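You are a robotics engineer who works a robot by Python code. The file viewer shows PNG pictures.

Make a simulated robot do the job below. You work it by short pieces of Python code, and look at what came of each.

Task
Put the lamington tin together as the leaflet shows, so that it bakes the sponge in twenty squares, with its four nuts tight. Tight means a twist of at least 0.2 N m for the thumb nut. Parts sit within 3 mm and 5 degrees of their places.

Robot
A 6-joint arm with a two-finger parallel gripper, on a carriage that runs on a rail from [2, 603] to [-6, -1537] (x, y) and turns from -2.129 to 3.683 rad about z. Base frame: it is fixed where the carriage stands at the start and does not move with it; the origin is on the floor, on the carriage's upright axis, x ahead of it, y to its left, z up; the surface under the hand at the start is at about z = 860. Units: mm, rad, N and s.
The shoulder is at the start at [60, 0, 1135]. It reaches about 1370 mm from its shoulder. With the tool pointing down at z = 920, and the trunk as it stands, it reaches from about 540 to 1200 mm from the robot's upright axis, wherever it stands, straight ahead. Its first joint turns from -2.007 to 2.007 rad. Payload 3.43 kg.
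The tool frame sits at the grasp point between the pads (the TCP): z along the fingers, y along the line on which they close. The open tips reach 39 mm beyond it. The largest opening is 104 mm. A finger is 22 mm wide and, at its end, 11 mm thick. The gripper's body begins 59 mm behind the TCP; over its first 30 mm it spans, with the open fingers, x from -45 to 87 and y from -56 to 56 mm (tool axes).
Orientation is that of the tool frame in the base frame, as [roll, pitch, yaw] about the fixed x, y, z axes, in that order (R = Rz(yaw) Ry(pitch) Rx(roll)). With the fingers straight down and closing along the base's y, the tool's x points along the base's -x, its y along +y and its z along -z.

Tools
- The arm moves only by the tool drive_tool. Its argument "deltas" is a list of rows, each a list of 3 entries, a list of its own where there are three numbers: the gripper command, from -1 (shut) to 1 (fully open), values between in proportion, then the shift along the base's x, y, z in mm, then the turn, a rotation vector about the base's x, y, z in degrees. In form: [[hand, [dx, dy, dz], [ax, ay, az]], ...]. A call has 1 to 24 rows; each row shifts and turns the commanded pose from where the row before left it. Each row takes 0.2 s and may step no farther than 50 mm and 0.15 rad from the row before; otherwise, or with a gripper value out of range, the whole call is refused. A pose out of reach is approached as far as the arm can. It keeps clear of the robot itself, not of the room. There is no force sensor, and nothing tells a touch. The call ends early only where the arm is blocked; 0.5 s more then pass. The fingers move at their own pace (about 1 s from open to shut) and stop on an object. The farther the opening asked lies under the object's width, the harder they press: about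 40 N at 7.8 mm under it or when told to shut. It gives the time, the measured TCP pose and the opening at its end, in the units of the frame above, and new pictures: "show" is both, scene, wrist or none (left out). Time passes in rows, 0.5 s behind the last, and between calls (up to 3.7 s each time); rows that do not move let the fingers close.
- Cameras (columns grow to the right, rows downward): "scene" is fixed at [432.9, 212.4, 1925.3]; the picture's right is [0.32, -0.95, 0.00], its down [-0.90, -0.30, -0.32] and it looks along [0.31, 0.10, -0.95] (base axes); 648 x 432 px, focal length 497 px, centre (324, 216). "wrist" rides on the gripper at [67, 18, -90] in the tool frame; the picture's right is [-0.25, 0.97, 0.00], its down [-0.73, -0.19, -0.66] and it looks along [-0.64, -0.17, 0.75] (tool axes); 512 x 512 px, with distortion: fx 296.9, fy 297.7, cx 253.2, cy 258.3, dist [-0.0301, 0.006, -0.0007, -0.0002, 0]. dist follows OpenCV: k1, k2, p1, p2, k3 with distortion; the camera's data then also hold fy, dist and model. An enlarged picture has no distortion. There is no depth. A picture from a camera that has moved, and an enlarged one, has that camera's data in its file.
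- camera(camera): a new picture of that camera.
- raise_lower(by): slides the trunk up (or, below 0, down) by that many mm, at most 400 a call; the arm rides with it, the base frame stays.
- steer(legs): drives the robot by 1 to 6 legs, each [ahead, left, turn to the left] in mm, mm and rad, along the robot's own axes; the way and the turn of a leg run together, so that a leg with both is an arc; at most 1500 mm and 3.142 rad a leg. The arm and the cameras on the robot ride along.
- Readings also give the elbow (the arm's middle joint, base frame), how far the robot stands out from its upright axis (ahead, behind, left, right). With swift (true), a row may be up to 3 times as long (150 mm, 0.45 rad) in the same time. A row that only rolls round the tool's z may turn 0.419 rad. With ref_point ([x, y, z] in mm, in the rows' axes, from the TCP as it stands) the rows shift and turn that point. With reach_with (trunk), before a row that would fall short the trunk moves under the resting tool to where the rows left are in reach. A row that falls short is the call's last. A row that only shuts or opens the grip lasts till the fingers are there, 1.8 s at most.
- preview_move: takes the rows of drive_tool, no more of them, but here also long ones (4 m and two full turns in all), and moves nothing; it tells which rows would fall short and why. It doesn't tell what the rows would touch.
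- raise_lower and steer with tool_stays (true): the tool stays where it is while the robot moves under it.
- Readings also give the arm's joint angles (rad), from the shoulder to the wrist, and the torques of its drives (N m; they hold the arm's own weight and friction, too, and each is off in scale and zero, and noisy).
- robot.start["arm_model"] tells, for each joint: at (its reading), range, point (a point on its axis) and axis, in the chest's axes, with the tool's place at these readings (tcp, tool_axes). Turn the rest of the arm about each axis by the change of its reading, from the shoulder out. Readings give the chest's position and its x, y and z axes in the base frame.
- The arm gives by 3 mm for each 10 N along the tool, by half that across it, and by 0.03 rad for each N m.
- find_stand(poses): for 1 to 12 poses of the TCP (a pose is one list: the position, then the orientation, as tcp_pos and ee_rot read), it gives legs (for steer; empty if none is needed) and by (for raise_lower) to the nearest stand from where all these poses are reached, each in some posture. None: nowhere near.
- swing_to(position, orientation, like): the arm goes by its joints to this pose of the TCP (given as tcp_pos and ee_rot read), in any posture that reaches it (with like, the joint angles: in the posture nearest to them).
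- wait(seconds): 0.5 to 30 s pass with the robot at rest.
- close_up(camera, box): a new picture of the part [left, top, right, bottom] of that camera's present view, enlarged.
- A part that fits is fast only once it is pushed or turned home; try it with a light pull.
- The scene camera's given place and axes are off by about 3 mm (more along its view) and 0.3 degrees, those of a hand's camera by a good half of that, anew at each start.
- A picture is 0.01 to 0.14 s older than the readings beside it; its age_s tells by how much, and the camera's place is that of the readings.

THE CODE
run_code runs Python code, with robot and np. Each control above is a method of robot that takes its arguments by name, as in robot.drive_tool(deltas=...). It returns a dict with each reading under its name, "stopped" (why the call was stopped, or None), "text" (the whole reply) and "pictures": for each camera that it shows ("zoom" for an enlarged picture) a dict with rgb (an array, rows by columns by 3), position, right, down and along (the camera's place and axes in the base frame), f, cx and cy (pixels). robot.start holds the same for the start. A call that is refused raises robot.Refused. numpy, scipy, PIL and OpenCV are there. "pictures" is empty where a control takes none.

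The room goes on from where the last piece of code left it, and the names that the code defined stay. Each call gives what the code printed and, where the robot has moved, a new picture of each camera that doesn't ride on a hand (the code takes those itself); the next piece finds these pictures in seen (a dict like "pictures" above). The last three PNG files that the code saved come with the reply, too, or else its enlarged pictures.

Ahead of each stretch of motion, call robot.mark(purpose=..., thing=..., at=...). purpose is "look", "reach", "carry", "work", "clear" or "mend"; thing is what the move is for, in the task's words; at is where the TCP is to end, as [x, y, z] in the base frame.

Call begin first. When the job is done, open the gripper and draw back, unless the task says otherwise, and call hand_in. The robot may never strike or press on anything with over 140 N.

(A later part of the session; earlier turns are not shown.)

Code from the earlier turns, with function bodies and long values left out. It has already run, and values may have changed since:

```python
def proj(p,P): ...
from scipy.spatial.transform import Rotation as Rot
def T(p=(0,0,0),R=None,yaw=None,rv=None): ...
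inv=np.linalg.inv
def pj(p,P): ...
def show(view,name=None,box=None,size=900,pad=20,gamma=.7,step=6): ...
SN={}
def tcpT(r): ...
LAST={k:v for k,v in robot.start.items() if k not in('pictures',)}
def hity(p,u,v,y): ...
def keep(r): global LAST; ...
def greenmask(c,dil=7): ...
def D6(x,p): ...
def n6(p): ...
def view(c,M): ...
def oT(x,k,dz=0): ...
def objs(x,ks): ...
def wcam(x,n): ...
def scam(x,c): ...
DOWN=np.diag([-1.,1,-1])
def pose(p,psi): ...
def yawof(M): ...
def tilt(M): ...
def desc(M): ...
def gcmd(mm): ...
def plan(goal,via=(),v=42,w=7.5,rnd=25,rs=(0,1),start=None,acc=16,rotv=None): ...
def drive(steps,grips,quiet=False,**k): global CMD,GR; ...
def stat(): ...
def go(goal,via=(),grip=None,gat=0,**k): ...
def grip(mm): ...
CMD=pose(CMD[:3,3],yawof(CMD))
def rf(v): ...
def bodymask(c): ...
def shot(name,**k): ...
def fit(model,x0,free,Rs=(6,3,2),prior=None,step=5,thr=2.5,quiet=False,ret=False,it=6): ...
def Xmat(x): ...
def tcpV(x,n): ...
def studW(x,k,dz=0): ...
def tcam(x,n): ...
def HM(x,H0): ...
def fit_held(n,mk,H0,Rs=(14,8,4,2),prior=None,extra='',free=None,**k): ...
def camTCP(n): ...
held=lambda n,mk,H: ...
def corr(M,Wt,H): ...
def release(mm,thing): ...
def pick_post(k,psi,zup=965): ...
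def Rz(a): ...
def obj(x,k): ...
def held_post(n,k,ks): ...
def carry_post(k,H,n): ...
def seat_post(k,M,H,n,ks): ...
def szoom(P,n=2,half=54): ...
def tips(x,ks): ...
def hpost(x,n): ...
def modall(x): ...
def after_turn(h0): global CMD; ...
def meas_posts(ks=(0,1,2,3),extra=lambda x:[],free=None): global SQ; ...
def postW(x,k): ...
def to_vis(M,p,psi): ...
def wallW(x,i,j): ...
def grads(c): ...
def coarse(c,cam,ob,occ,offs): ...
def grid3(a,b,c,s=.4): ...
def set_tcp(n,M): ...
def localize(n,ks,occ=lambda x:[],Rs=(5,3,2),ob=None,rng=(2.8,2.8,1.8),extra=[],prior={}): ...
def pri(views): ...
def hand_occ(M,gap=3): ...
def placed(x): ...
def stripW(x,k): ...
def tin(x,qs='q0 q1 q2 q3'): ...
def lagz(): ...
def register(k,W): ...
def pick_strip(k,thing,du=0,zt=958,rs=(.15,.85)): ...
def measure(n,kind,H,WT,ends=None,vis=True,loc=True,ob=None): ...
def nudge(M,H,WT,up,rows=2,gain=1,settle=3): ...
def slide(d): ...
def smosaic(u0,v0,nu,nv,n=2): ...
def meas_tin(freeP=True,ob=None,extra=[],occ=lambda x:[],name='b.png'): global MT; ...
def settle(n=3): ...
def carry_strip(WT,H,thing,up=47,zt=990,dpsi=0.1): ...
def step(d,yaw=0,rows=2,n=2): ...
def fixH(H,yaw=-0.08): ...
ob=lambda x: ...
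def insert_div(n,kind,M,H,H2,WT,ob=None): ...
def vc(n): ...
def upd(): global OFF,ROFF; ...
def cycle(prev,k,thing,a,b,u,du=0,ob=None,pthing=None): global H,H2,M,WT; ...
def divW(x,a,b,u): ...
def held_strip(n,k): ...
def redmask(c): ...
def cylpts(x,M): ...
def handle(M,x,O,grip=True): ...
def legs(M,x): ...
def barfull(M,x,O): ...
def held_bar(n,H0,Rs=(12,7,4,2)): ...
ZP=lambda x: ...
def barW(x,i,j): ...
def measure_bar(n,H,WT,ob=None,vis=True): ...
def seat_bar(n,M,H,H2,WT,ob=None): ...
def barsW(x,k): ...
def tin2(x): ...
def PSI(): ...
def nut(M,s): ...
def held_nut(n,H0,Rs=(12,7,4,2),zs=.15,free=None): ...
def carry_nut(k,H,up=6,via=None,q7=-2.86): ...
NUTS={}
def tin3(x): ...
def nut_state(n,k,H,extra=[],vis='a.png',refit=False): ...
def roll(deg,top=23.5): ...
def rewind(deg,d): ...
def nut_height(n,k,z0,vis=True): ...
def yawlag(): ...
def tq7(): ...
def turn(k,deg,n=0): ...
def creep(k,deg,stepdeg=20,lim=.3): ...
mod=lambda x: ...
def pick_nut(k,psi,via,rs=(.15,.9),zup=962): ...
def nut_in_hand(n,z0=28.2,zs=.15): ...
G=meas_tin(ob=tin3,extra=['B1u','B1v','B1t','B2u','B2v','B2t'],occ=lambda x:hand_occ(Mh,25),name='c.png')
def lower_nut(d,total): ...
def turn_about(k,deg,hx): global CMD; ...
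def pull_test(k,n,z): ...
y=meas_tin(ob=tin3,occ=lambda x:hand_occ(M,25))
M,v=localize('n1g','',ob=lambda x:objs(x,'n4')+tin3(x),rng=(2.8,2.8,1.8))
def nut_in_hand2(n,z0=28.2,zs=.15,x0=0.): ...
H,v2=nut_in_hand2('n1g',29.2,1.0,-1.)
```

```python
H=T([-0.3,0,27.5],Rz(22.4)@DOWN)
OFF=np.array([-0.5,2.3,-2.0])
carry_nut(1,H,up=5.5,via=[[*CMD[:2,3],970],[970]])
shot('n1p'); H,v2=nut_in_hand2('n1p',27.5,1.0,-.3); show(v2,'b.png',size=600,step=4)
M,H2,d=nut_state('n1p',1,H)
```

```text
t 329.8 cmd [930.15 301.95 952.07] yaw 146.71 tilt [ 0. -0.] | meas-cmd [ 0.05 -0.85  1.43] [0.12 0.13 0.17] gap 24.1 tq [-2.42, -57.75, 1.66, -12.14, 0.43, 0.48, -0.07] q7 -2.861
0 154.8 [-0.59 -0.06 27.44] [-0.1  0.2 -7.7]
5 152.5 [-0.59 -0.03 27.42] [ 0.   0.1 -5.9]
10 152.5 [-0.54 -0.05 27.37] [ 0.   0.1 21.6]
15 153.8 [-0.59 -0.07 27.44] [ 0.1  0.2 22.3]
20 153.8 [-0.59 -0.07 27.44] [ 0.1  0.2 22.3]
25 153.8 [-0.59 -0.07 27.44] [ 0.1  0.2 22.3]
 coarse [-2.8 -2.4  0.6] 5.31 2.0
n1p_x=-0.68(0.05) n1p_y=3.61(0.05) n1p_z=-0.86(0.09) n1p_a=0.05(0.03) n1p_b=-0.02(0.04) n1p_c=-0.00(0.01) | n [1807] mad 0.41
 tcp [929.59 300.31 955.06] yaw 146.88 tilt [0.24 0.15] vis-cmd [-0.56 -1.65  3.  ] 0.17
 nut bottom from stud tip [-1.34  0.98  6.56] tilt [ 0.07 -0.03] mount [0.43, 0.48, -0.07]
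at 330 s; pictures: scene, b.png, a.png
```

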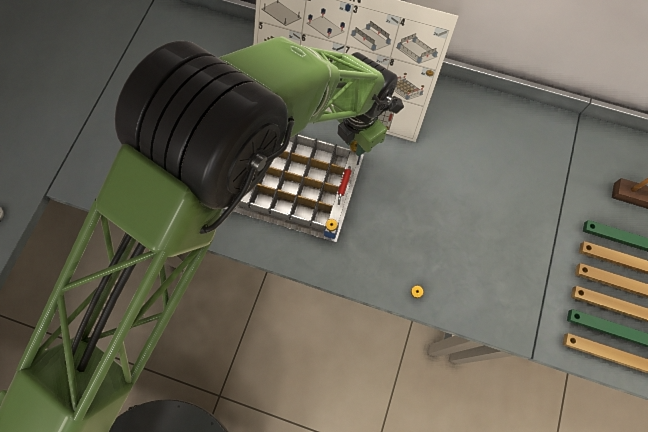

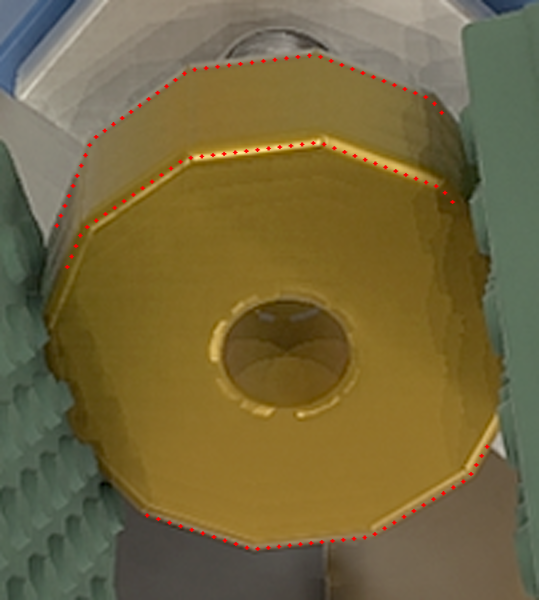

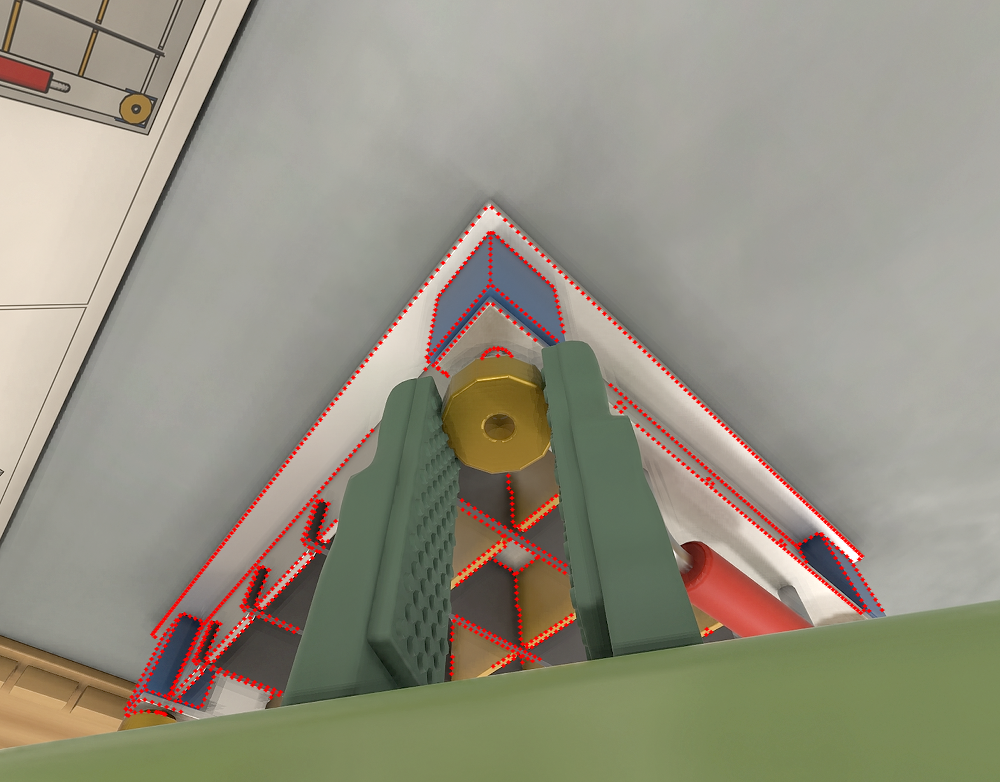

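```python
d=np.array([-1.6,1.15,6.1])
lower_nut(d,d[2]+3.8+1.1)
shot('n1q'); M,H2,d=nut_state('n1q',1,H)
Hq,_=nut_in_hand2('n1q',27.5,1.0,-.5)
```

```text
t 331.3 cmd [931.67 300.86 941.07] yaw 146.71 tilt [ 0. -0.] | meas-cmd [ 1.53 -0.96  5.03] [0.12 0.13 0.17] gap 24.1 tq [-1.38, -54.46, 0.39, -9.41, 0.5, 0.27, -0.06] q7 -2.859
 coarse [-1.6 -1.6 -0. ] 5.23 2.28
n1q_x=-0.32(0.06) n1q_y=2.49(0.05) n1q_z=-0.35(0.09) n1q_a=0.01(0.03) n1q_b=0.03(0.04) n1q_c=0.02(0.01) | n [1618] mad 0.40
 tcp [931.57 298.98 945.79] yaw 146.90 tilt [0.22 0.26] vis-cmd [-0.09 -1.88  4.72] 0.19
 nut bottom from stud tip [ 0.59 -0.36 -2.71] tilt [0.05 0.07] mount [0.5, 0.27, -0.06]
0 154.2 [ 0.18  0.15 26.52] [-0.   0.  -7.7]
5 153.1 [-0.45  0.17 27.29] [ 0.2  0.1 -6.1]
10 149.3 [-0.28  0.05 27.13] [ 0.  0. 18.]
15 154.2 [ 0.18  0.15 26.52] [ 0.   0.  22.3]
20 154.2 [ 0.18  0.15 26.52] [ 0.   0.  22.3]
25 154.1 [ 0.18  0.15 26.52] [ 0.   0.  22.3]
at 331 s; pictures: scene, a.png
```

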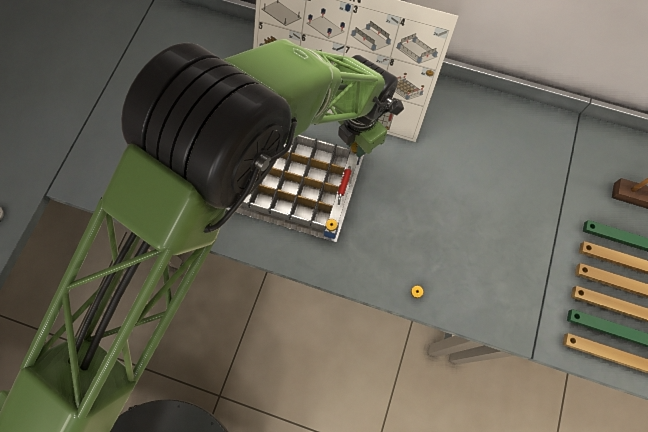

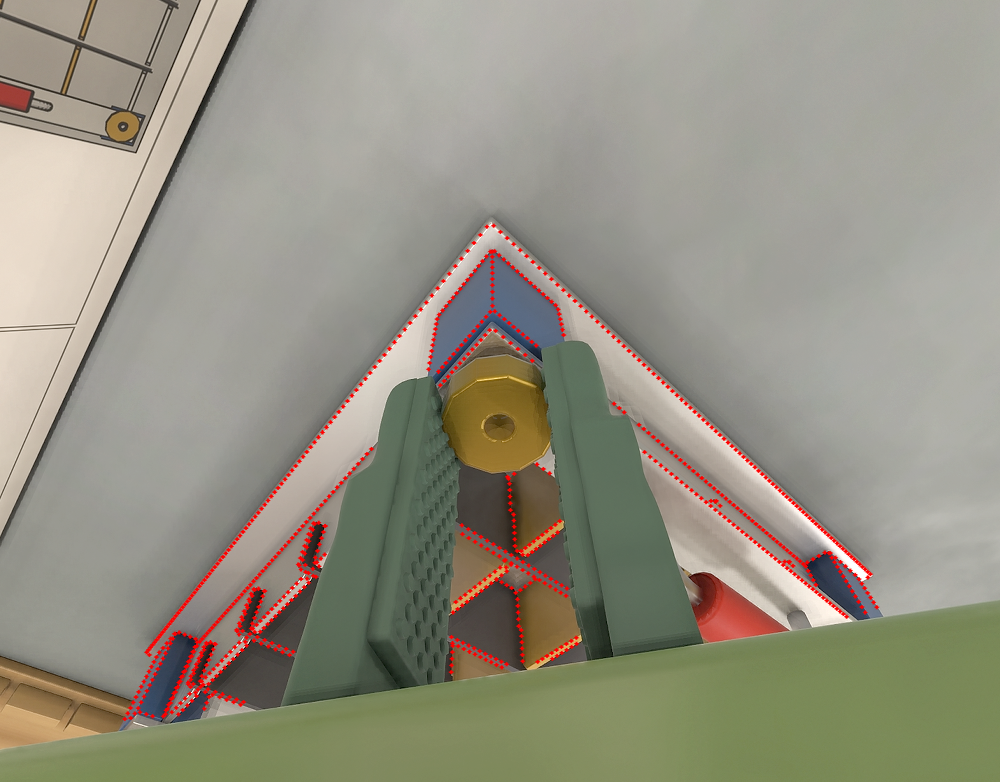

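```python
M,z=nut_height('n1q',1,-4.0)
for n in ['n2p','n2r','n2s']: print(n,SN[n]['cmd'][:3,3].round(2),tcpV(G,n)[:3,3].round(2))
r=robot.close_up(camera='scene',box=[325,120,397,168]); from PIL import Image; Image.fromarray(r['pictures']['zoom']['rgb']).resize((1296,864),Image.BICUBIC).save('a.png')
```

```text
coarse [-1.6 -1.6 -0. ] 5.24 2.28
n1q_x=-0.35(0.06) n1q_y=2.50(0.05) n1q_z=-0.37(0.09) n1q_a=0.01(0.03) n1q_b=0.04(0.04) n1q_c=0.02(0.02) | n [1593] mad 0.42
 tcp [931.55 298.99 945.8 ] yaw 146.90 tilt [0.22 0.24] vis-cmd [-0.12 -1.87  4.74] 0.19
 nut z -3.59 yaw-in-hand 7.9  xy 0.01 0.02  tcp-above-nut 28.33
n2p [926.16 536.73 952.3 ] [925.95 534.61 955.48]
n2r [927.28 535.9  940.89] [927.38 533.72 944.86]
n2s [927.32 536.53 940.89] [927.53 534.23 943.9 ]
at 331 s; pictures: b.png, a.png
```

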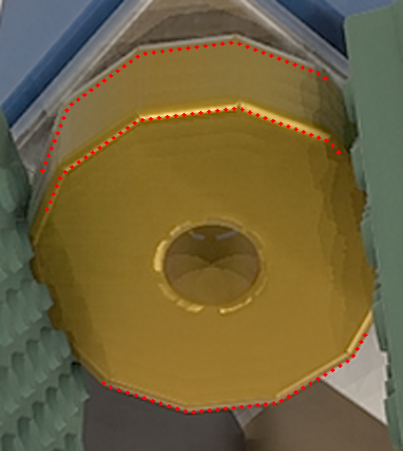

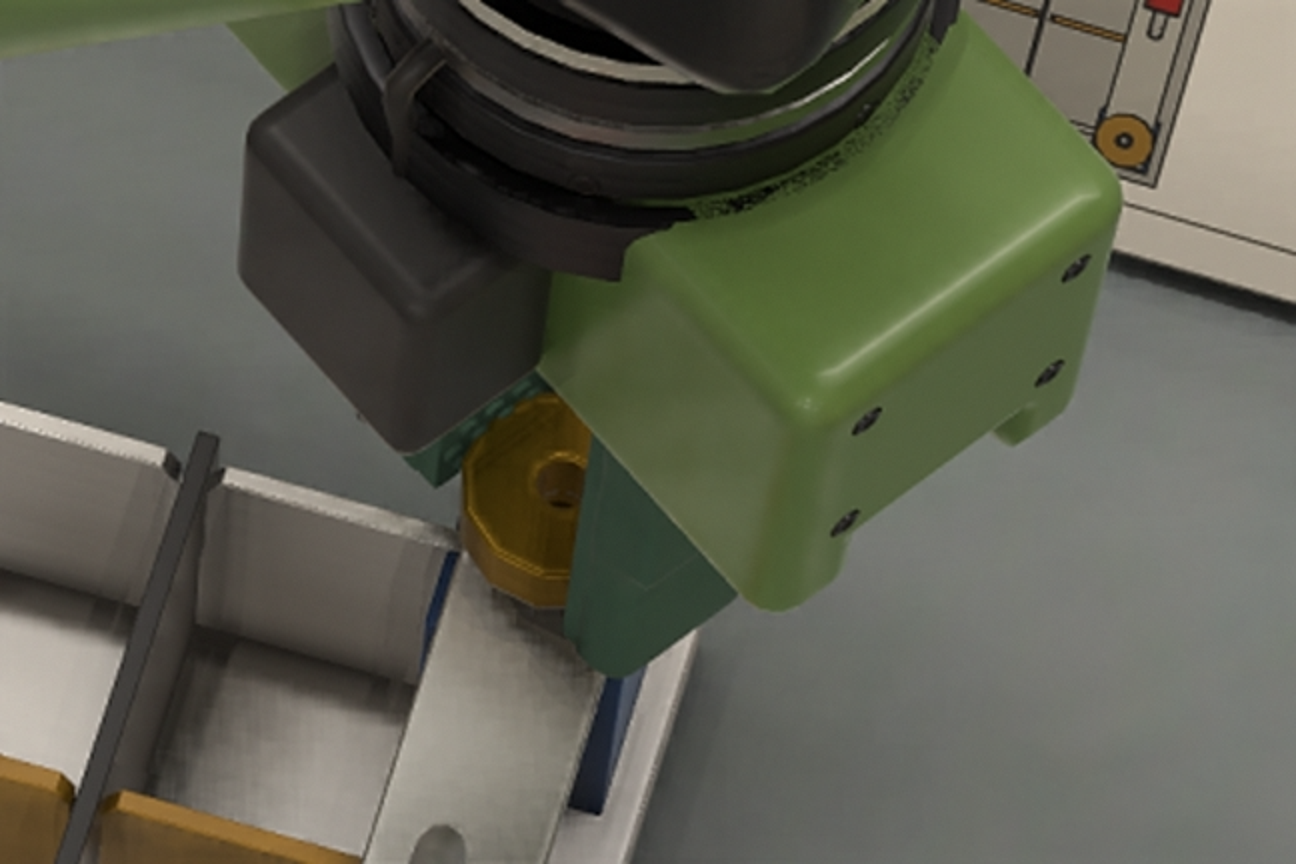

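```python
Z=szoom(studW(G,1,G['rh']),n=3); Z['mask']=greenmask(Z,4)
NM=lambda x:nut(T(studW(x,1,x['rh']+x['nz'])+[x['nx'],x['ny'],0],yaw=x['na']),x)
x0=dict(G,nz=-3.6,na=yawof(M)+7.9,nx=0.,ny=0.)
# tin pose in this scene picture
mod0=lambda x:[(scam(x,Z),tin3(x),hand_occ(M,25)+[NM(x)])]
y=fit(mod0,x0,['Px','Py'],Rs=(4,3,2),step=3)
modS=lambda x:[(scam(x,Z),[NM(x)],[])]
y2=fit(modS,y,['nx','ny'],Rs=(6,4,3,2),step=2)
show((scam(y2,Z),tin3(y2)+[NM(y2)],[]),'a.png',size=1200,step=6)
```

```text
Px=833.95(0.04) Py=415.25(0.04) | n [1255] mad 0.24
nx=0.45(0.22) ny=0.51(0.24) | n [62] mad 0.47
at 331 s; pictures: a.png
```

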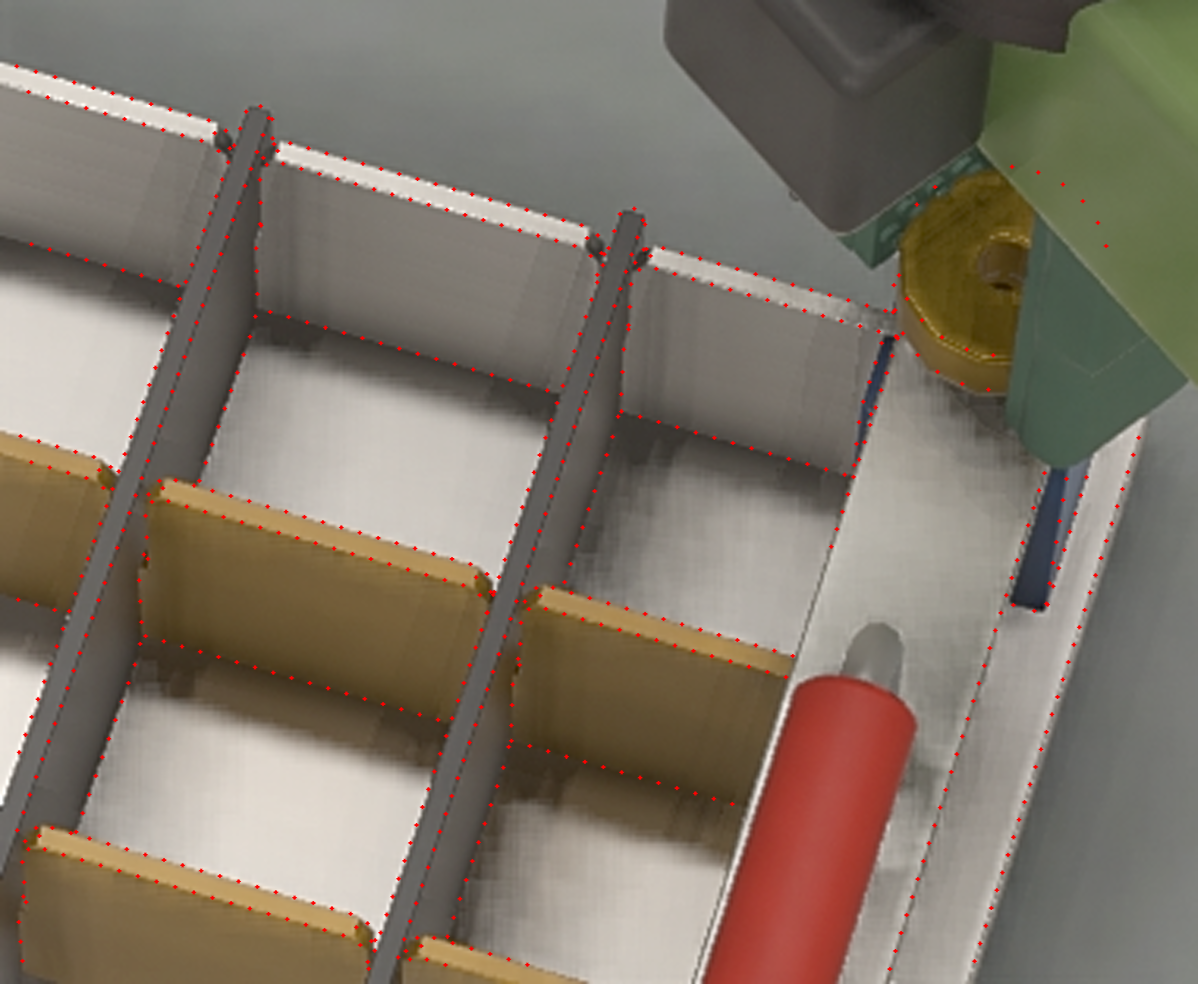

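```python
Hs=inv(M)@np.r_[studW(G,1,G['rh']-3.6),1]; print(Hs.round(2))
robot.mark(purpose='work',thing='thumb nut',at=list(CMD[:3,3]))
turn_about(1,328,-1.0)
shot('n1r'); M,z=nut_height('n1r',1,-4.5)
```

```text
[-1.26 -0.04 28.34  1.  ]
t 335.5 cmd [931.83 301.39 941.07] yaw 178.71 tilt [ 0. -0.] | meas-cmd [-1.03 -1.29  3.63] [0.04 0.06 0.31] gap 24.1 tq [-2.75, -55.98, 0.77, -10.43, 0.48, 0.55, -0.12] q7 2.866
 coarse [-0.8 -2.  -0.6] 5.21 2.2
n1r_x=-0.55(0.05) n1r_y=2.06(0.04) n1r_z=0.21(0.08) n1r_a=0.01(0.03) n1r_b=0.05(0.03) n1r_c=-0.12(0.02) | n [2033] mad 0.24
 tcp [931.59 299.72 944.73] yaw 179.04 tilt [0.08 0.13] vis-cmd [-0.24 -1.67  3.66] 0.32
 nut z -5.13 yaw-in-hand 7.7  xy -0.03 0.04  tcp-above-nut 28.79
at 335 s; pictures: scene, b.png
```

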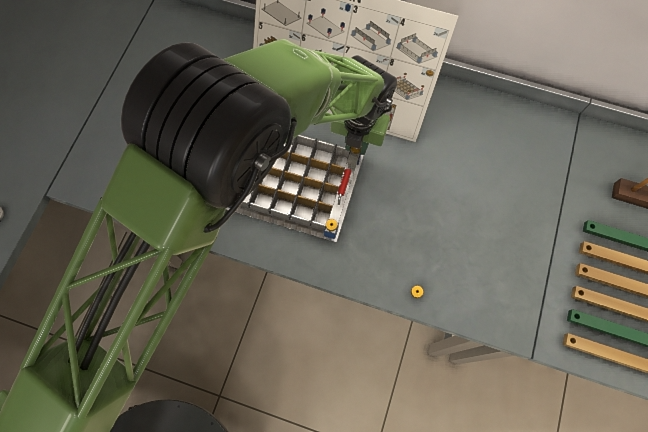

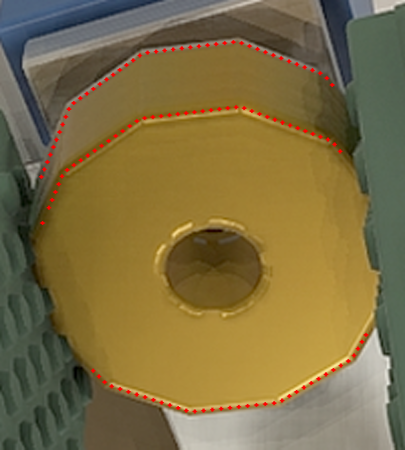

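```python
M,z,ok=pull_test(1,'n1s',z); print(ok, (studW(G,1)[:2]-M[:2,3]).round(2))
```

```text
t 336.1 cmd [931.83 301.39 943.57] yaw 178.71 tilt [ 0. -0.] | meas-cmd [-1.03 -1.29  1.13] [ 0.09 -0.06  0.2 ] gap 24.1 tq [-0.46, -60.68, 0.86, -13.79, 0.03, 0.7, -0.3] q7 2.869
 coarse [-0.8 -1.6  0.6] 5.29 2.14
n1s_x=-0.79(0.05) n1s_y=1.81(0.04) n1s_z=-0.70(0.08) n1s_a=0.01(0.03) n1s_b=-0.08(0.03) n1s_c=0.02(0.02) | n [2035] mad 0.25
 tcp [931.6  299.71 944.77] yaw 178.79 tilt [0.09 0.12] vis-cmd [-0.23 -1.68  1.21] 0.08
 nut z -5.10 yaw-in-hand 7.0  xy -0.02 0.05  tcp-above-nut 28.80
 rose by 0.05
True [-1.21  0.11]
at 336 s; pictures: scene, 1850_zoom.png, 1851_zoom.png, 1852_zoom.png
```

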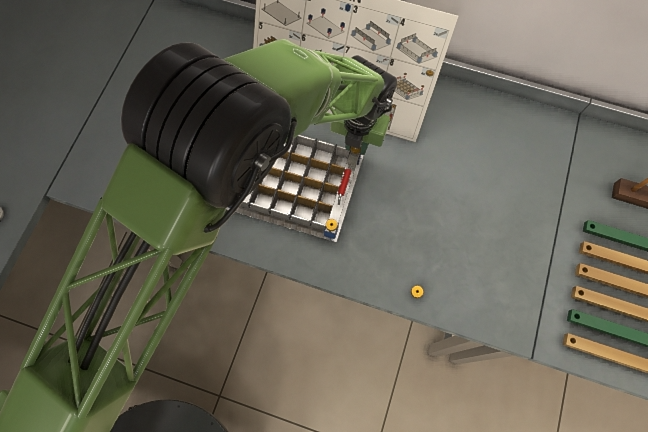

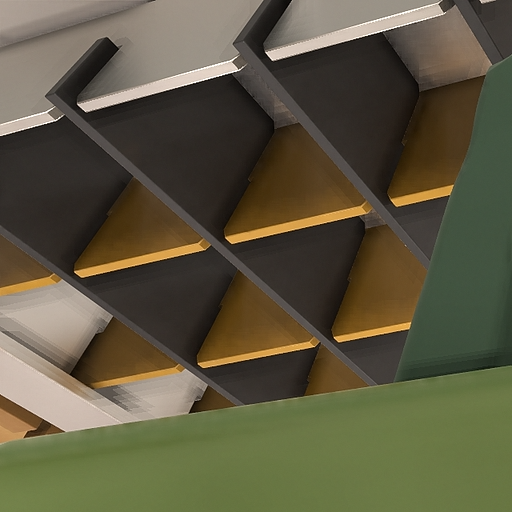

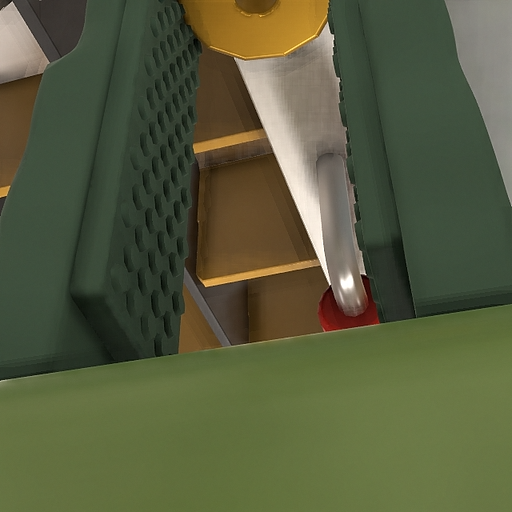

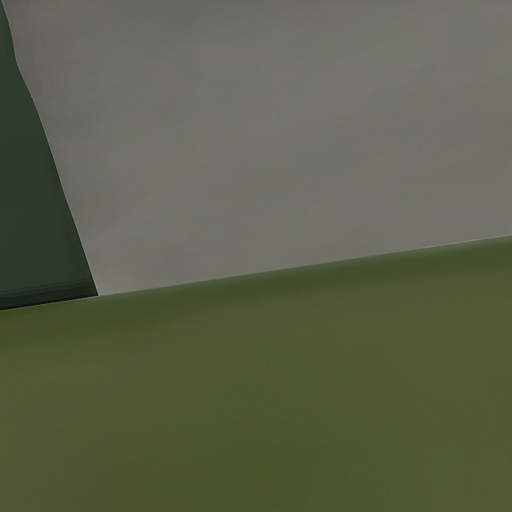

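```python
ok=rewind(315,[-1.4,0.35,-2.1]); print(LAST['finger_gap'])
if ok: turn(1,315,1)
shot('n1t'); M,z=nut_height('n1t',1,-6.0); print((studW(G,1)[:2]-M[:2,3]).round(2))
```

```text
t 341.5 cmd [930.43 301.74 941.47] yaw 133.71 tilt [ 0. -0.] | meas-cmd [-0.33 -1.54  2.03] [ 0.02 -0.11  0.39] gap 24.0 tq [0.93, -56.42, 0.96, -11.85, 0.21, 0.56, 0.08] q7 -2.634
24.0
  t 346.1 turned 643 tq7 -0.24 lag 0.14 gap 24.0 q7 2.871
 coarse [-0.8 -1.2 -0.6] 5.28 2.22
n1t_x=-0.64(0.05) n1t_y=1.05(0.04) n1t_z=0.70(0.08) n1t_a=0.00(0.03) n1t_b=-0.03(0.03) n1t_c=-0.01(0.02) | n [2034] mad 0.27
 tcp [930.3  299.76 942.96] yaw 178.87 tilt [-0.01  0.18] vis-cmd [-0.14 -1.97  1.5 ] 0.16
 nut z -5.96 yaw-in-hand 13.8  xy 0.03 0.02  tcp-above-nut 27.85
[0.1  0.06]
at 346 s; pictures: scene, b.png
```

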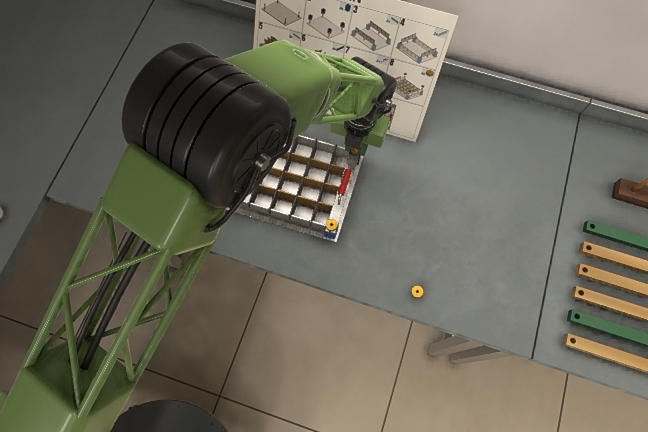

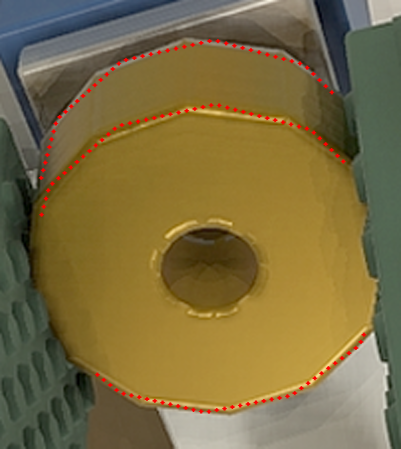

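```python
for i in range(2):
    ok=rewind(315,[0,0,-0.85])
    if not ok or LAST['finger_gap']>24.7: print('check'); break
    if not turn(1,315,1 if i==1 else 0): break
shot('n1u'); M,z=nut_height('n1u',1,-7.7); print((studW(G,1)[:2]-M[:2,3]).round(2))
```

```text
t 352.3 cmd [930.43 301.74 940.62] yaw 133.71 tilt [ 0. -0.] | meas-cmd [-0.83 -1.54  2.08] [ 0.02 -0.02  0.57] gap 24.1 tq [-1.7, -58.01, 1.96, -12.73, 0.37, 0.23, -0.03] q7 -2.637
  t 356.8 turned 958 tq7 -0.23 lag 0.31 gap 24.1 q7 2.862
t 363.1 cmd [930.43 301.74 939.77] yaw 133.71 tilt [ 0. -0.] | meas-cmd [-0.23 -1.14  2.23] [0.1  0.22 0.62] gap 23.7 tq [-2.12, -57.39, 1.3, -11.76, 0.42, 0.46, 0.08] q7 -2.637
  t 367.6 turned 1273 tq7 0.12 lag 0.09 gap 23.7 q7 2.869
 coarse [-0.4 -0.8 -0. ] 5.4 2.28
n1u_x=-0.34(0.05) n1u_y=1.06(0.04) n1u_z=-0.02(0.07) n1u_a=0.03(0.02) n1u_b=0.05(0.03) n1u_c=0.05(0.02) | n [2003] mad 0.26
 tcp [930.49 299.78 941.31] yaw 178.99 tilt [-0.02  0.38] vis-cmd [ 0.06 -1.96  1.54] 0.28
 nut z -7.67 yaw-in-hand 13.5  xy 0.04 0.03  tcp-above-nut 27.91
[-0.1   0.04]
at 368 s; pictures: scene, b.png
```

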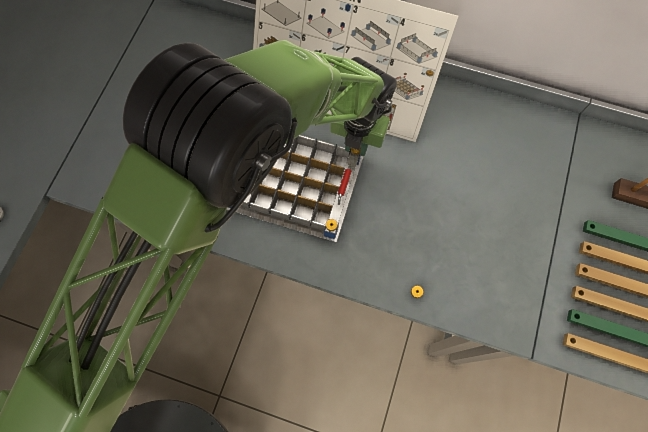

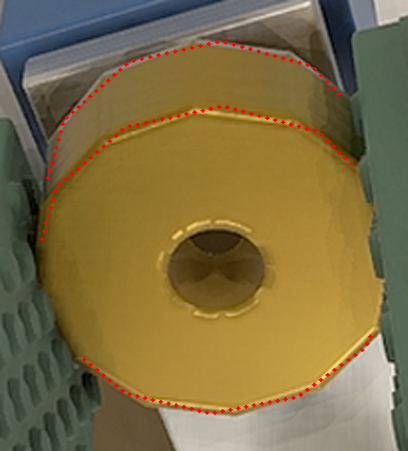

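```python
ok=rewind(315,[0,0,-0.7])
if ok and LAST['finger_gap']<24.6:
    turn(1,150)
    if tq7()<.25 and yawlag()<.6: print(creep(1,160,stepdeg=16,lim=.25))
stat()
```

```text
t 373.9 cmd [930.43 301.74 939.07] yaw 133.71 tilt [ 0. -0.] | meas-cmd [ 1.27 -1.74  1.73] [ 0.06 -0.07  0.45] gap 24.1 tq [-1.41, -58.98, 1.09, -13.28, 0.29, 0.47, -0.19] q7 -2.639
  t 376.1 turned 1423 tq7 -0.08 lag 0.50 gap 24.1 q7 -0.014
  t 376.8 turned 1439 tq7 0.01 lag 0.17 gap 24.1 q7 0.271
  t 377.4 turned 1455 tq7 -0.04 lag 0.76 gap 24.1 q7 0.543
resist
t 377.4 cmd [930.43 301.74 939.07] yaw -48.29 tilt [ 0. -0.] | meas-cmd [ 0.37 -1.34  1.33] [-0.27  0.04  0.76] gap 24.1 tq [-5.14, -57.39, 1.27, -10.61, 0.93, 0.49, -0.04] q7 0.543
at 377 s; pictures: scene
```

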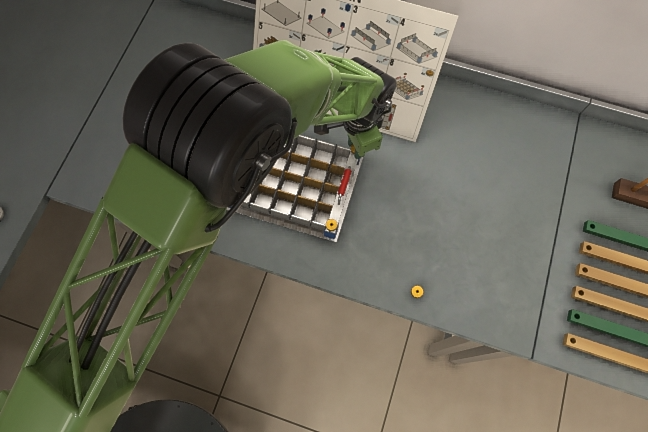

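```python
def finish(k,stepdeg=13,nmax=10):
    for i in range(nmax):
        if LAST['joint angles'][6]>2.89-np.radians(stepdeg): return 'range'
        if not turn(k,stepdeg): return 'stopped'
        if (tq7()>.25 and yawlag()>.7) or yawlag()>1.15 or tq7()>.45 or LAST['finger_gap']>24.9: return 'resist'
    return 'free'
print(finish(1)); stat()
```

```text
t 377.9 turned 1468 tq7 0.51 lag 1.04 gap 24.1 q7 0.766
resist
t 377.9 cmd [930.43 301.74 939.07] yaw -61.29 tilt [ 0. -0.] | meas-cmd [ 0.17 -1.04  1.33] [-0.22  0.05  1.04] gap 24.1 tq [-4.66, -58.53, -0.04, -11.35, 0.64, 0.55, 0.51] q7 0.766
at 378 s; pictures: scene
```

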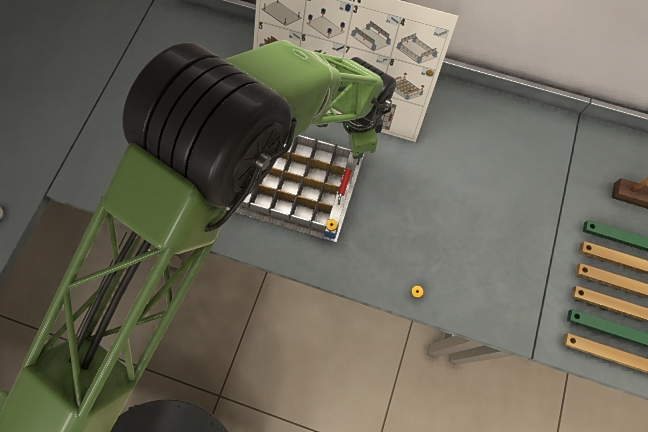

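```python
c=shot('n1v'); print(c['read'].keys() if hasattr(c['read'],'keys') else c['read'])
M,z=nut_height('n1v',1,-8.4)
r=robot.wait(seconds=0.5); keep(r); stat()
```

```text
dict_keys(['stopped', 'text', 't', 'tcp_pos', 'ee_rot', 'finger_gap', 'joint angles', 'joint torques', 'elbow', "joints allow a turn about the tool's z of", 'trunk travel left (down, up)', 'robot x, y, heading', 'stands out', 'chest position', 'chest axes'])
 coarse [ 0.4 -0.8 -0.6] 4.47 1.28
n1v_x=-1.01(0.03) n1v_y=0.13(0.04) n1v_z=0.60(0.06) n1v_a=-0.00(0.04) n1v_b=-0.01(0.03) n1v_c=-0.10(0.02) | n [1455] mad 0.37
 tcp [930.51 300.2  940.82] yaw -60.23 tilt [-0.4   0.12] vis-cmd [ 0.08 -1.54  1.76] 1.06
 nut z -8.47 yaw-in-hand 8.7  xy -0.02 -0.02  tcp-above-nut 28.22
t 378.4 cmd [930.43 301.74 939.07] yaw -61.29 tilt [ 0. -0.] | meas-cmd [ 0.17 -1.04  1.33] [-0.31  0.2   0.81] gap 24.1 tq [-6.41, -58.79, 0.07, -11.53, 0.59, 0.66, 0.26] q7 0.77
at 378 s; pictures: scene, b.png
```

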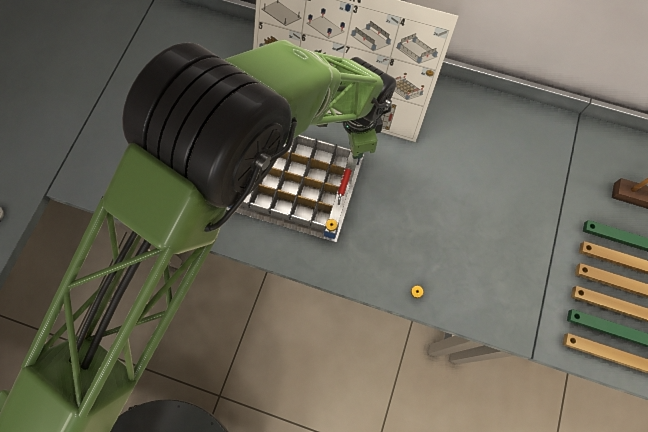

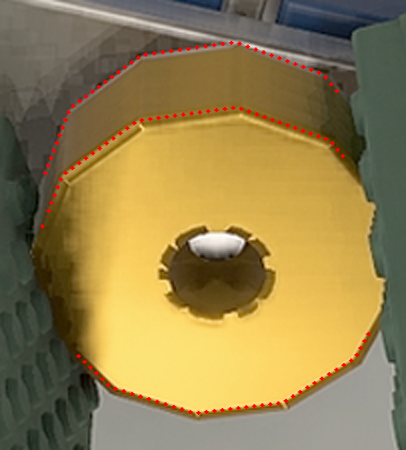

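```python
NUTS[1]=(G['rh']-8.47,yawof(M)+8.7)
OFF=np.array([-0.5,2.6,-1.9])
release(34,'thumb nut')
ok=pick_nut('n4',35,[[*CMD[:2,3],995]],rs=(.14,.88),zup=958)
print(LAST['finger_gap'])
H,v2=nut_in_hand2('n4g',28.2,.3,0.)
show(v2,'b.png',size=450,step=4)
```

```text
t 382.9 cmd [674.22  83.05 886.5 ] yaw 35.42 tilt [ 0. -0.] | meas-cmd [-1.12 -1.45  3.  ] [ 0.16 -0.38  0.6 ] gap 34.1 tq [-2.46, -52.57, 0.32, -7.24, 0.36, 0.48, -0.15] q7 -1.309
t 383.7 cmd [674.22  83.05 886.5 ] yaw 35.42 tilt [ 0. -0.] | meas-cmd [-1.32 -1.25  2.9 ] [ 0.07 -0.45  0.6 ] gap 26.0 tq [-1.88, -52.88, 1.0, -7.32, 0.39, 0.47, -0.09] q7 -1.309
26.0
0 173.5 [-0.37 -0.04 28.49] [ 0.   0.1 -5.5]
5 171.3 [-0.36 -0.04 28.48] [ 0.   0.1 -5.5]
10 171.3 [-0.37 -0.06 28.49] [ 0.1  0.1 24.1]
15 174.5 [-0.37 -0.05 28.49] [ 0.1  0.1 24.1]
20 174.5 [-0.37 -0.05 28.49] [ 0.1  0.1 24.1]
25 174.1 [-0.37 -0.05 28.48] [ 0.1  0.1 24.2]
at 384 s; pictures: scene, b.png
```

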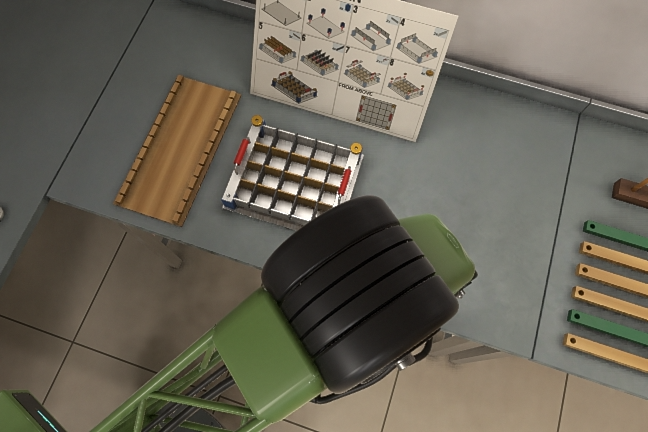

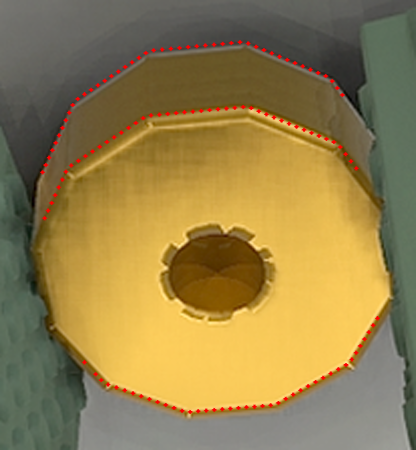

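```python
MT=smosaic(185,95,2,3); MT['mask']=greenmask(MT,5)
g=MT['rgb'].astype(int)
import cv2
# mask the elbow (lower right)
hh,ww=g.shape[:2]; print(hh,ww)
u,v=np.meshgrid(np.arange(ww),np.arange(hh)); su,sv=185+u*0,95+v*0
P=np.array([studW(G,3,G['rh'])]); uv=proj(MT,P)[0]; print(uv)
MT['mask']=MT['mask']|(((u-uv[0]-60)**2+(v-uv[1]-120)**2)<330**2)
mod=lambda x:[(scam(x,MT),tin3(x),[])]
y=fit(mod,G,['Px','Py','Pa'],Rs=(4,3,2,2),step=3); show(mod(y)[0],'a.png',size=900,step=7)
print({k:(round(G[k],2),round(y[k],2)) for k in ['Px','Py','Pa']})
if abs(y['Px']-G['Px'])<2 and abs(y['Py']-G['Py'])<2:
    G.update({k:y[k] for k in ['Px','Py','Pa']})
    OFF=np.array([-0.3,2.4,-2.0])
    carry_nut(2,H,up=5,via=[[*CMD[:2,3],975],[972]])
    shot('n4p'); H,v2=nut_in_hand2('n4p',H[2,3],.3,H[0,3])
    M,H2,d=nut_state('n4p',2,H,vis='b.png')
```

```text
1200 1236
[888.154 782.665]
Px=833.90(0.02) Py=415.18(0.02) Pa=1.22(0.01) | n [5117] mad 0.17
{'Px': (np.float64(833.96), np.float64(833.9)), 'Py': (np.float64(415.26), np.float64(415.18)), 'Pa': (np.float64(1.27), np.float64(1.22))}
t 388.2 cmd [737.6  532.92 952.56] yaw 159.52 tilt [ 0. -0.] | meas-cmd [-0.7  -0.42  3.04] [0.39 0.29 0.54] gap 26.0 tq [-2.36, -46.87, -0.09, -8.18, 0.3, 0.27, -0.05] q7 -2.866
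0 175.8 [-0.85  0.05 28.68] [ 0.1  0.2 -6.1]
5 166.0 [-0.72 -0.07 28.44] [-0.   0.1 -1.9]
10 162.5 [-0.81 -0.06 28.49] [-0.   0.1 14.5]
15 171.3 [-0.82  0.07 28.66] [ 0.2  0.1 23.7]
20 171.3 [-0.82  0.07 28.66] [ 0.2  0.1 23.7]
25 172.6 [-0.82  0.06 28.66] [ 0.2  0.1 23.7]
 coarse [-2.  -2.8 -0.6] 4.46 1.09
n4p_x=-0.61(0.05) n4p_y=3.52(0.04) n4p_z=0.08(0.08) n4p_a=0.00(0.04) n4p_b=-0.09(0.04) n4p_c=0.09(0.02) | n [1178] mad 0.27
 tcp [737.14 531.59 956.35] yaw 160.04 tilt [0.52 0.39] vis-cmd [-0.45 -1.33  3.79] 0.52
 nut bottom from stud tip [-1.43  1.39  6.61] tilt [0.54 0.18] mount [0.3, 0.27, -0.05]
at 388 s; pictures: scene, a.png, b.png
```

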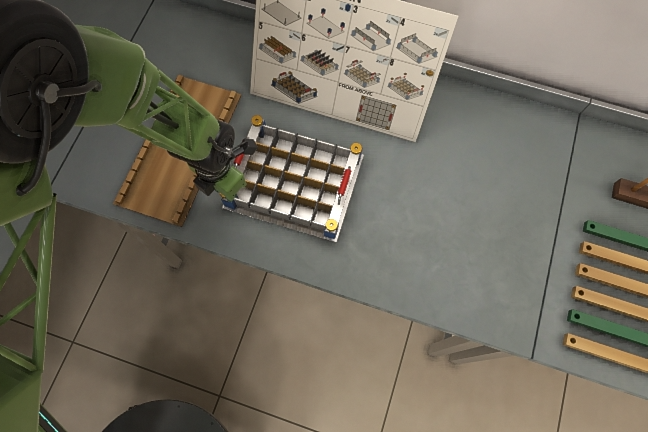

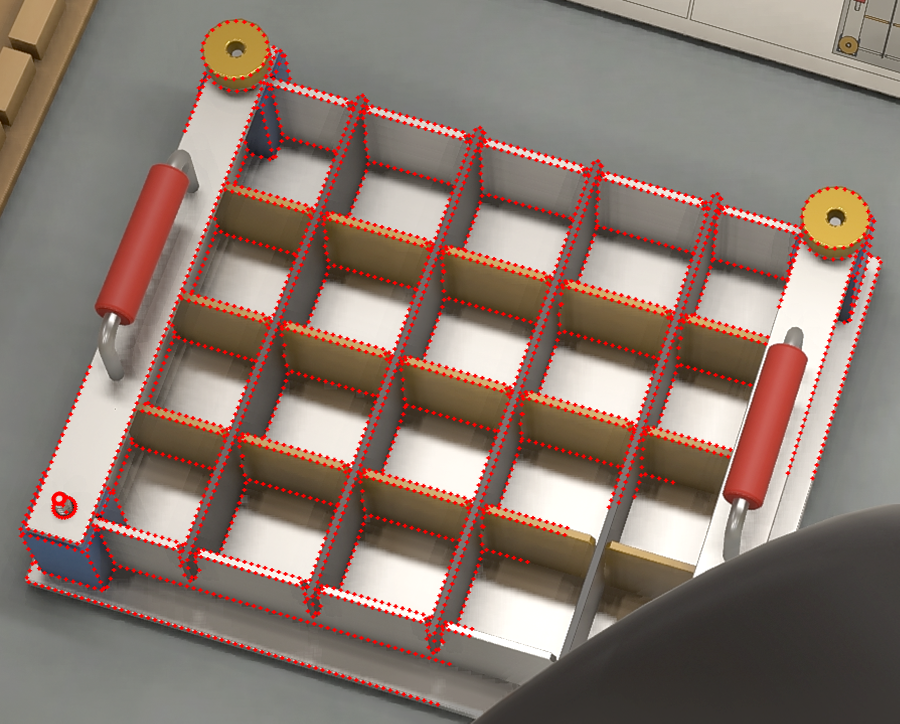

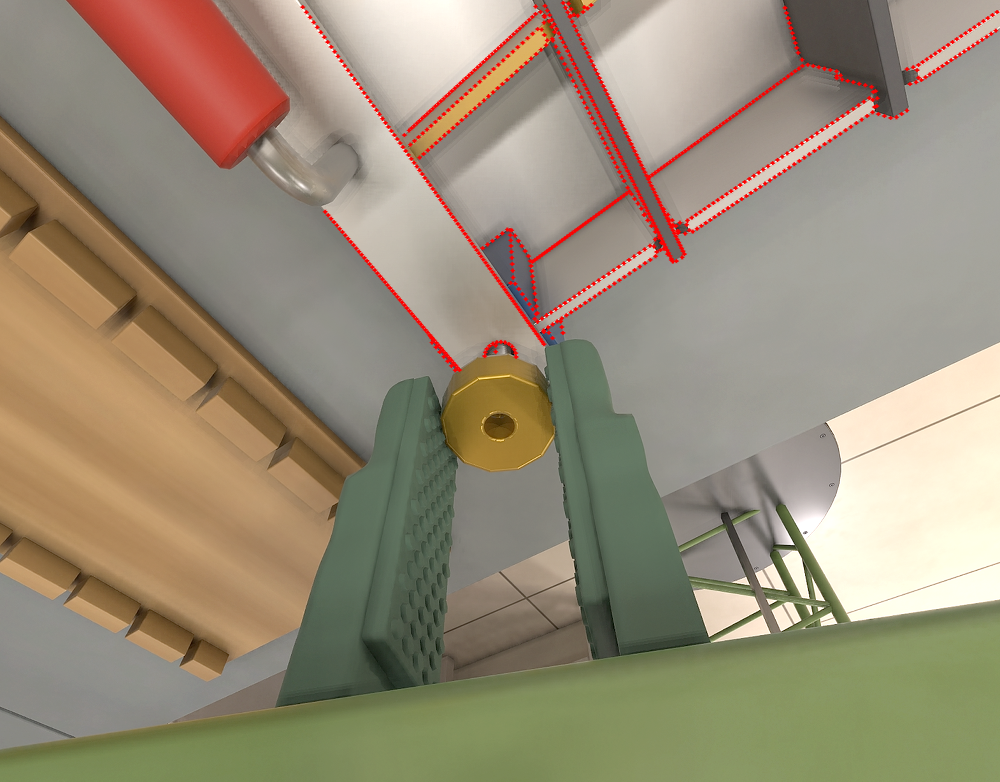

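```python
lower_nut(d,d[2]+3.8+0.9)
shot('n4q'); M,H2,d=nut_state('n4q',2,H,vis=None); M,z=nut_height('n4q',2,-4.0)
print((inv(M)@np.r_[studW(G,2,G['rh']+z),1]).round(2))
```

```text
t 389.7 cmd [738.96 531.6  941.25] yaw 159.52 tilt [ 0. -0.] | meas-cmd [-0.96 -1.2   4.55] [0.28 0.33 0.54] gap 25.5 tq [-0.96, -45.8, 0.95, -4.67, 0.31, 0.29, -0.09] q7 -2.864
 coarse [-0.8 -1.2 -0. ] 4.58 1.32
n4q_x=-0.12(0.04) n4q_y=1.08(0.03) n4q_z=-0.20(0.06) n4q_a=-0.06(0.03) n4q_b=-0.13(0.04) n4q_c=0.15(0.02) | n [1290] mad 0.37
 tcp [738.78 530.18 945.59] yaw 159.88 tilt [0.39 0.46] vis-cmd [-0.18 -1.42  4.35] 0.36
 nut bottom from stud tip [ 0.16 -0.08 -4.14] tilt [0.41 0.26] mount [0.31, 0.29, -0.09]
 coarse [-0.8 -1.2 -0. ] 4.6 1.32
n4q_x=-0.12(0.04) n4q_y=1.07(0.03) n4q_z=-0.20(0.06) n4q_a=-0.06(0.03) n4q_b=-0.13(0.04) n4q_c=0.15(0.02) | n [1275] mad 0.37
 tcp [738.78 530.18 945.6 ] yaw 159.88 tilt [0.39 0.46] vis-cmd [-0.18 -1.42  4.35] 0.36
 nut z -4.49 yaw-in-hand 6.3  xy 0.02 -0.04  tcp-above-nut 29.02
[-1.03  0.03 29.03  1.  ]
at 390 s; pictures: scene, b.png
```

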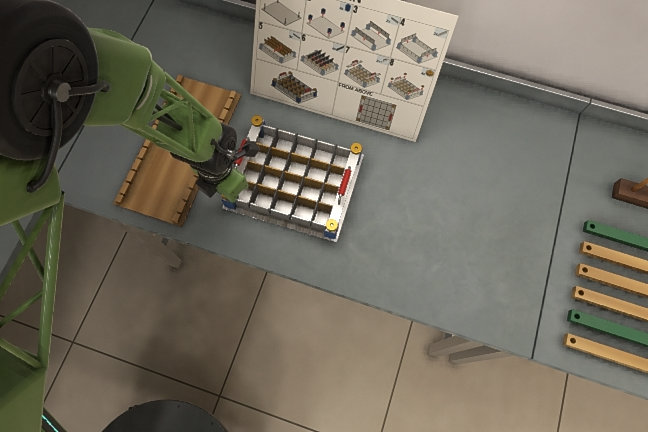

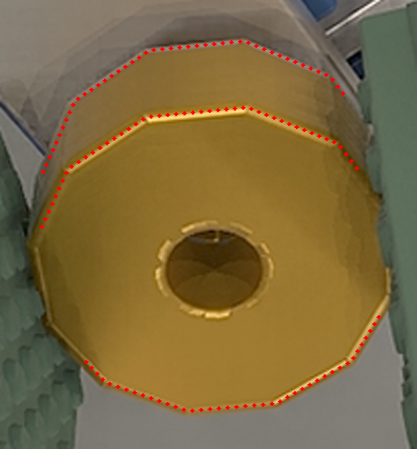

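```python
robot.mark(purpose='work',thing='thumb nut',at=list(CMD[:3,3]))
turn_about(2,328,-0.95)
shot('n4r'); M,z=nut_height('n4r',2,-5.3)
```

```text
t 394.0 cmd [739.   532.12 941.25] yaw -168.48 tilt [ 0. -0.] | meas-cmd [-0.2  -2.02  4.15] [-0.15  0.26  0.74] gap 25.5 tq [-2.58, -44.45, 0.51, -8.38, 0.36, -0.37, -0.2] q7 2.885
 coarse [-0.4 -2.4 -0.6] 5.01 1.4
n4r_x=-0.71(0.04) n4r_y=2.34(0.04) n4r_z=0.62(0.07) n4r_a=0.09(0.03) n4r_b=-0.11(0.03) n4r_c=-0.00(0.02) | n [1336] mad 0.26
 tcp [738.89 530.86 944.96] yaw -167.85 tilt [0.01 0.44] vis-cmd [-0.11 -1.26  3.71] 0.63
 nut z -5.21 yaw-in-hand 6.2  xy 0.03 0.01  tcp-above-nut 29.10
at 394 s; pictures: scene, b.png
```

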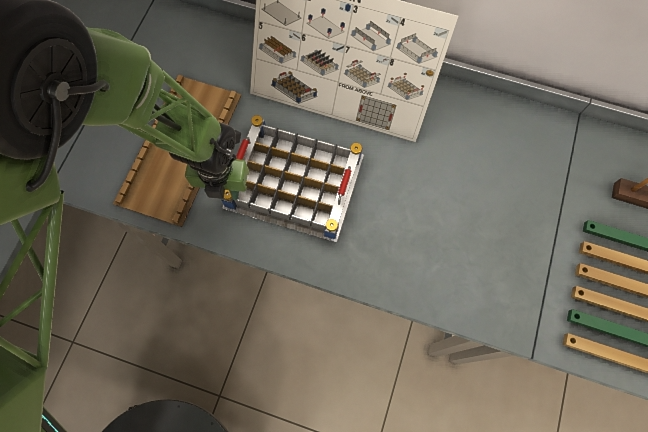

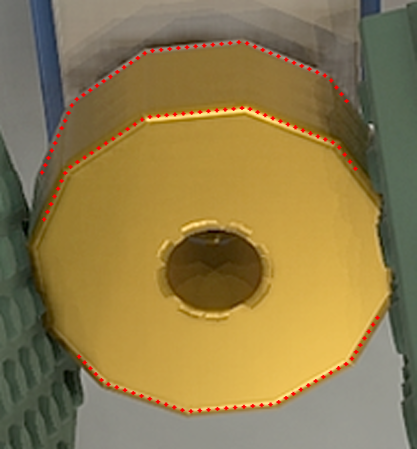

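```python
M,z,ok=pull_test(2,'n4s',z); print(ok, (studW(G,2)[:2]-M[:2,3]).round(2))
from PIL import Image
Image.fromarray(SN['n4s']['rgb']).resize((785,613)).save('a.png')
```

```text
t 394.6 cmd [739.   532.12 943.75] yaw -168.48 tilt [ 0. -0.] | meas-cmd [-0.2  -2.02  1.65] [-0.17  0.37  0.74] gap 25.5 tq [-2.77, -49.13, -0.19, -7.95, 0.44, -0.19, -0.17] q7 2.885
 coarse [-0.4 -2.4 -0.6] 5.15 1.33
n4s_x=-0.72(0.04) n4s_y=2.33(0.04) n4s_z=0.67(0.07) n4s_a=0.08(0.03) n4s_b=-0.11(0.03) n4s_c=0.10(0.02) | n [1199] mad 0.23
 tcp [738.9  530.84 944.97] yaw -167.99 tilt [0.03 0.49] vis-cmd [-0.1  -1.27  1.22] 0.49
 nut z -5.18 yaw-in-hand 6.2  xy 0.03 0.01  tcp-above-nut 29.08
 rose by 0.01
True [-1.33 -0.15]
at 395 s; pictures: scene, a.png
```

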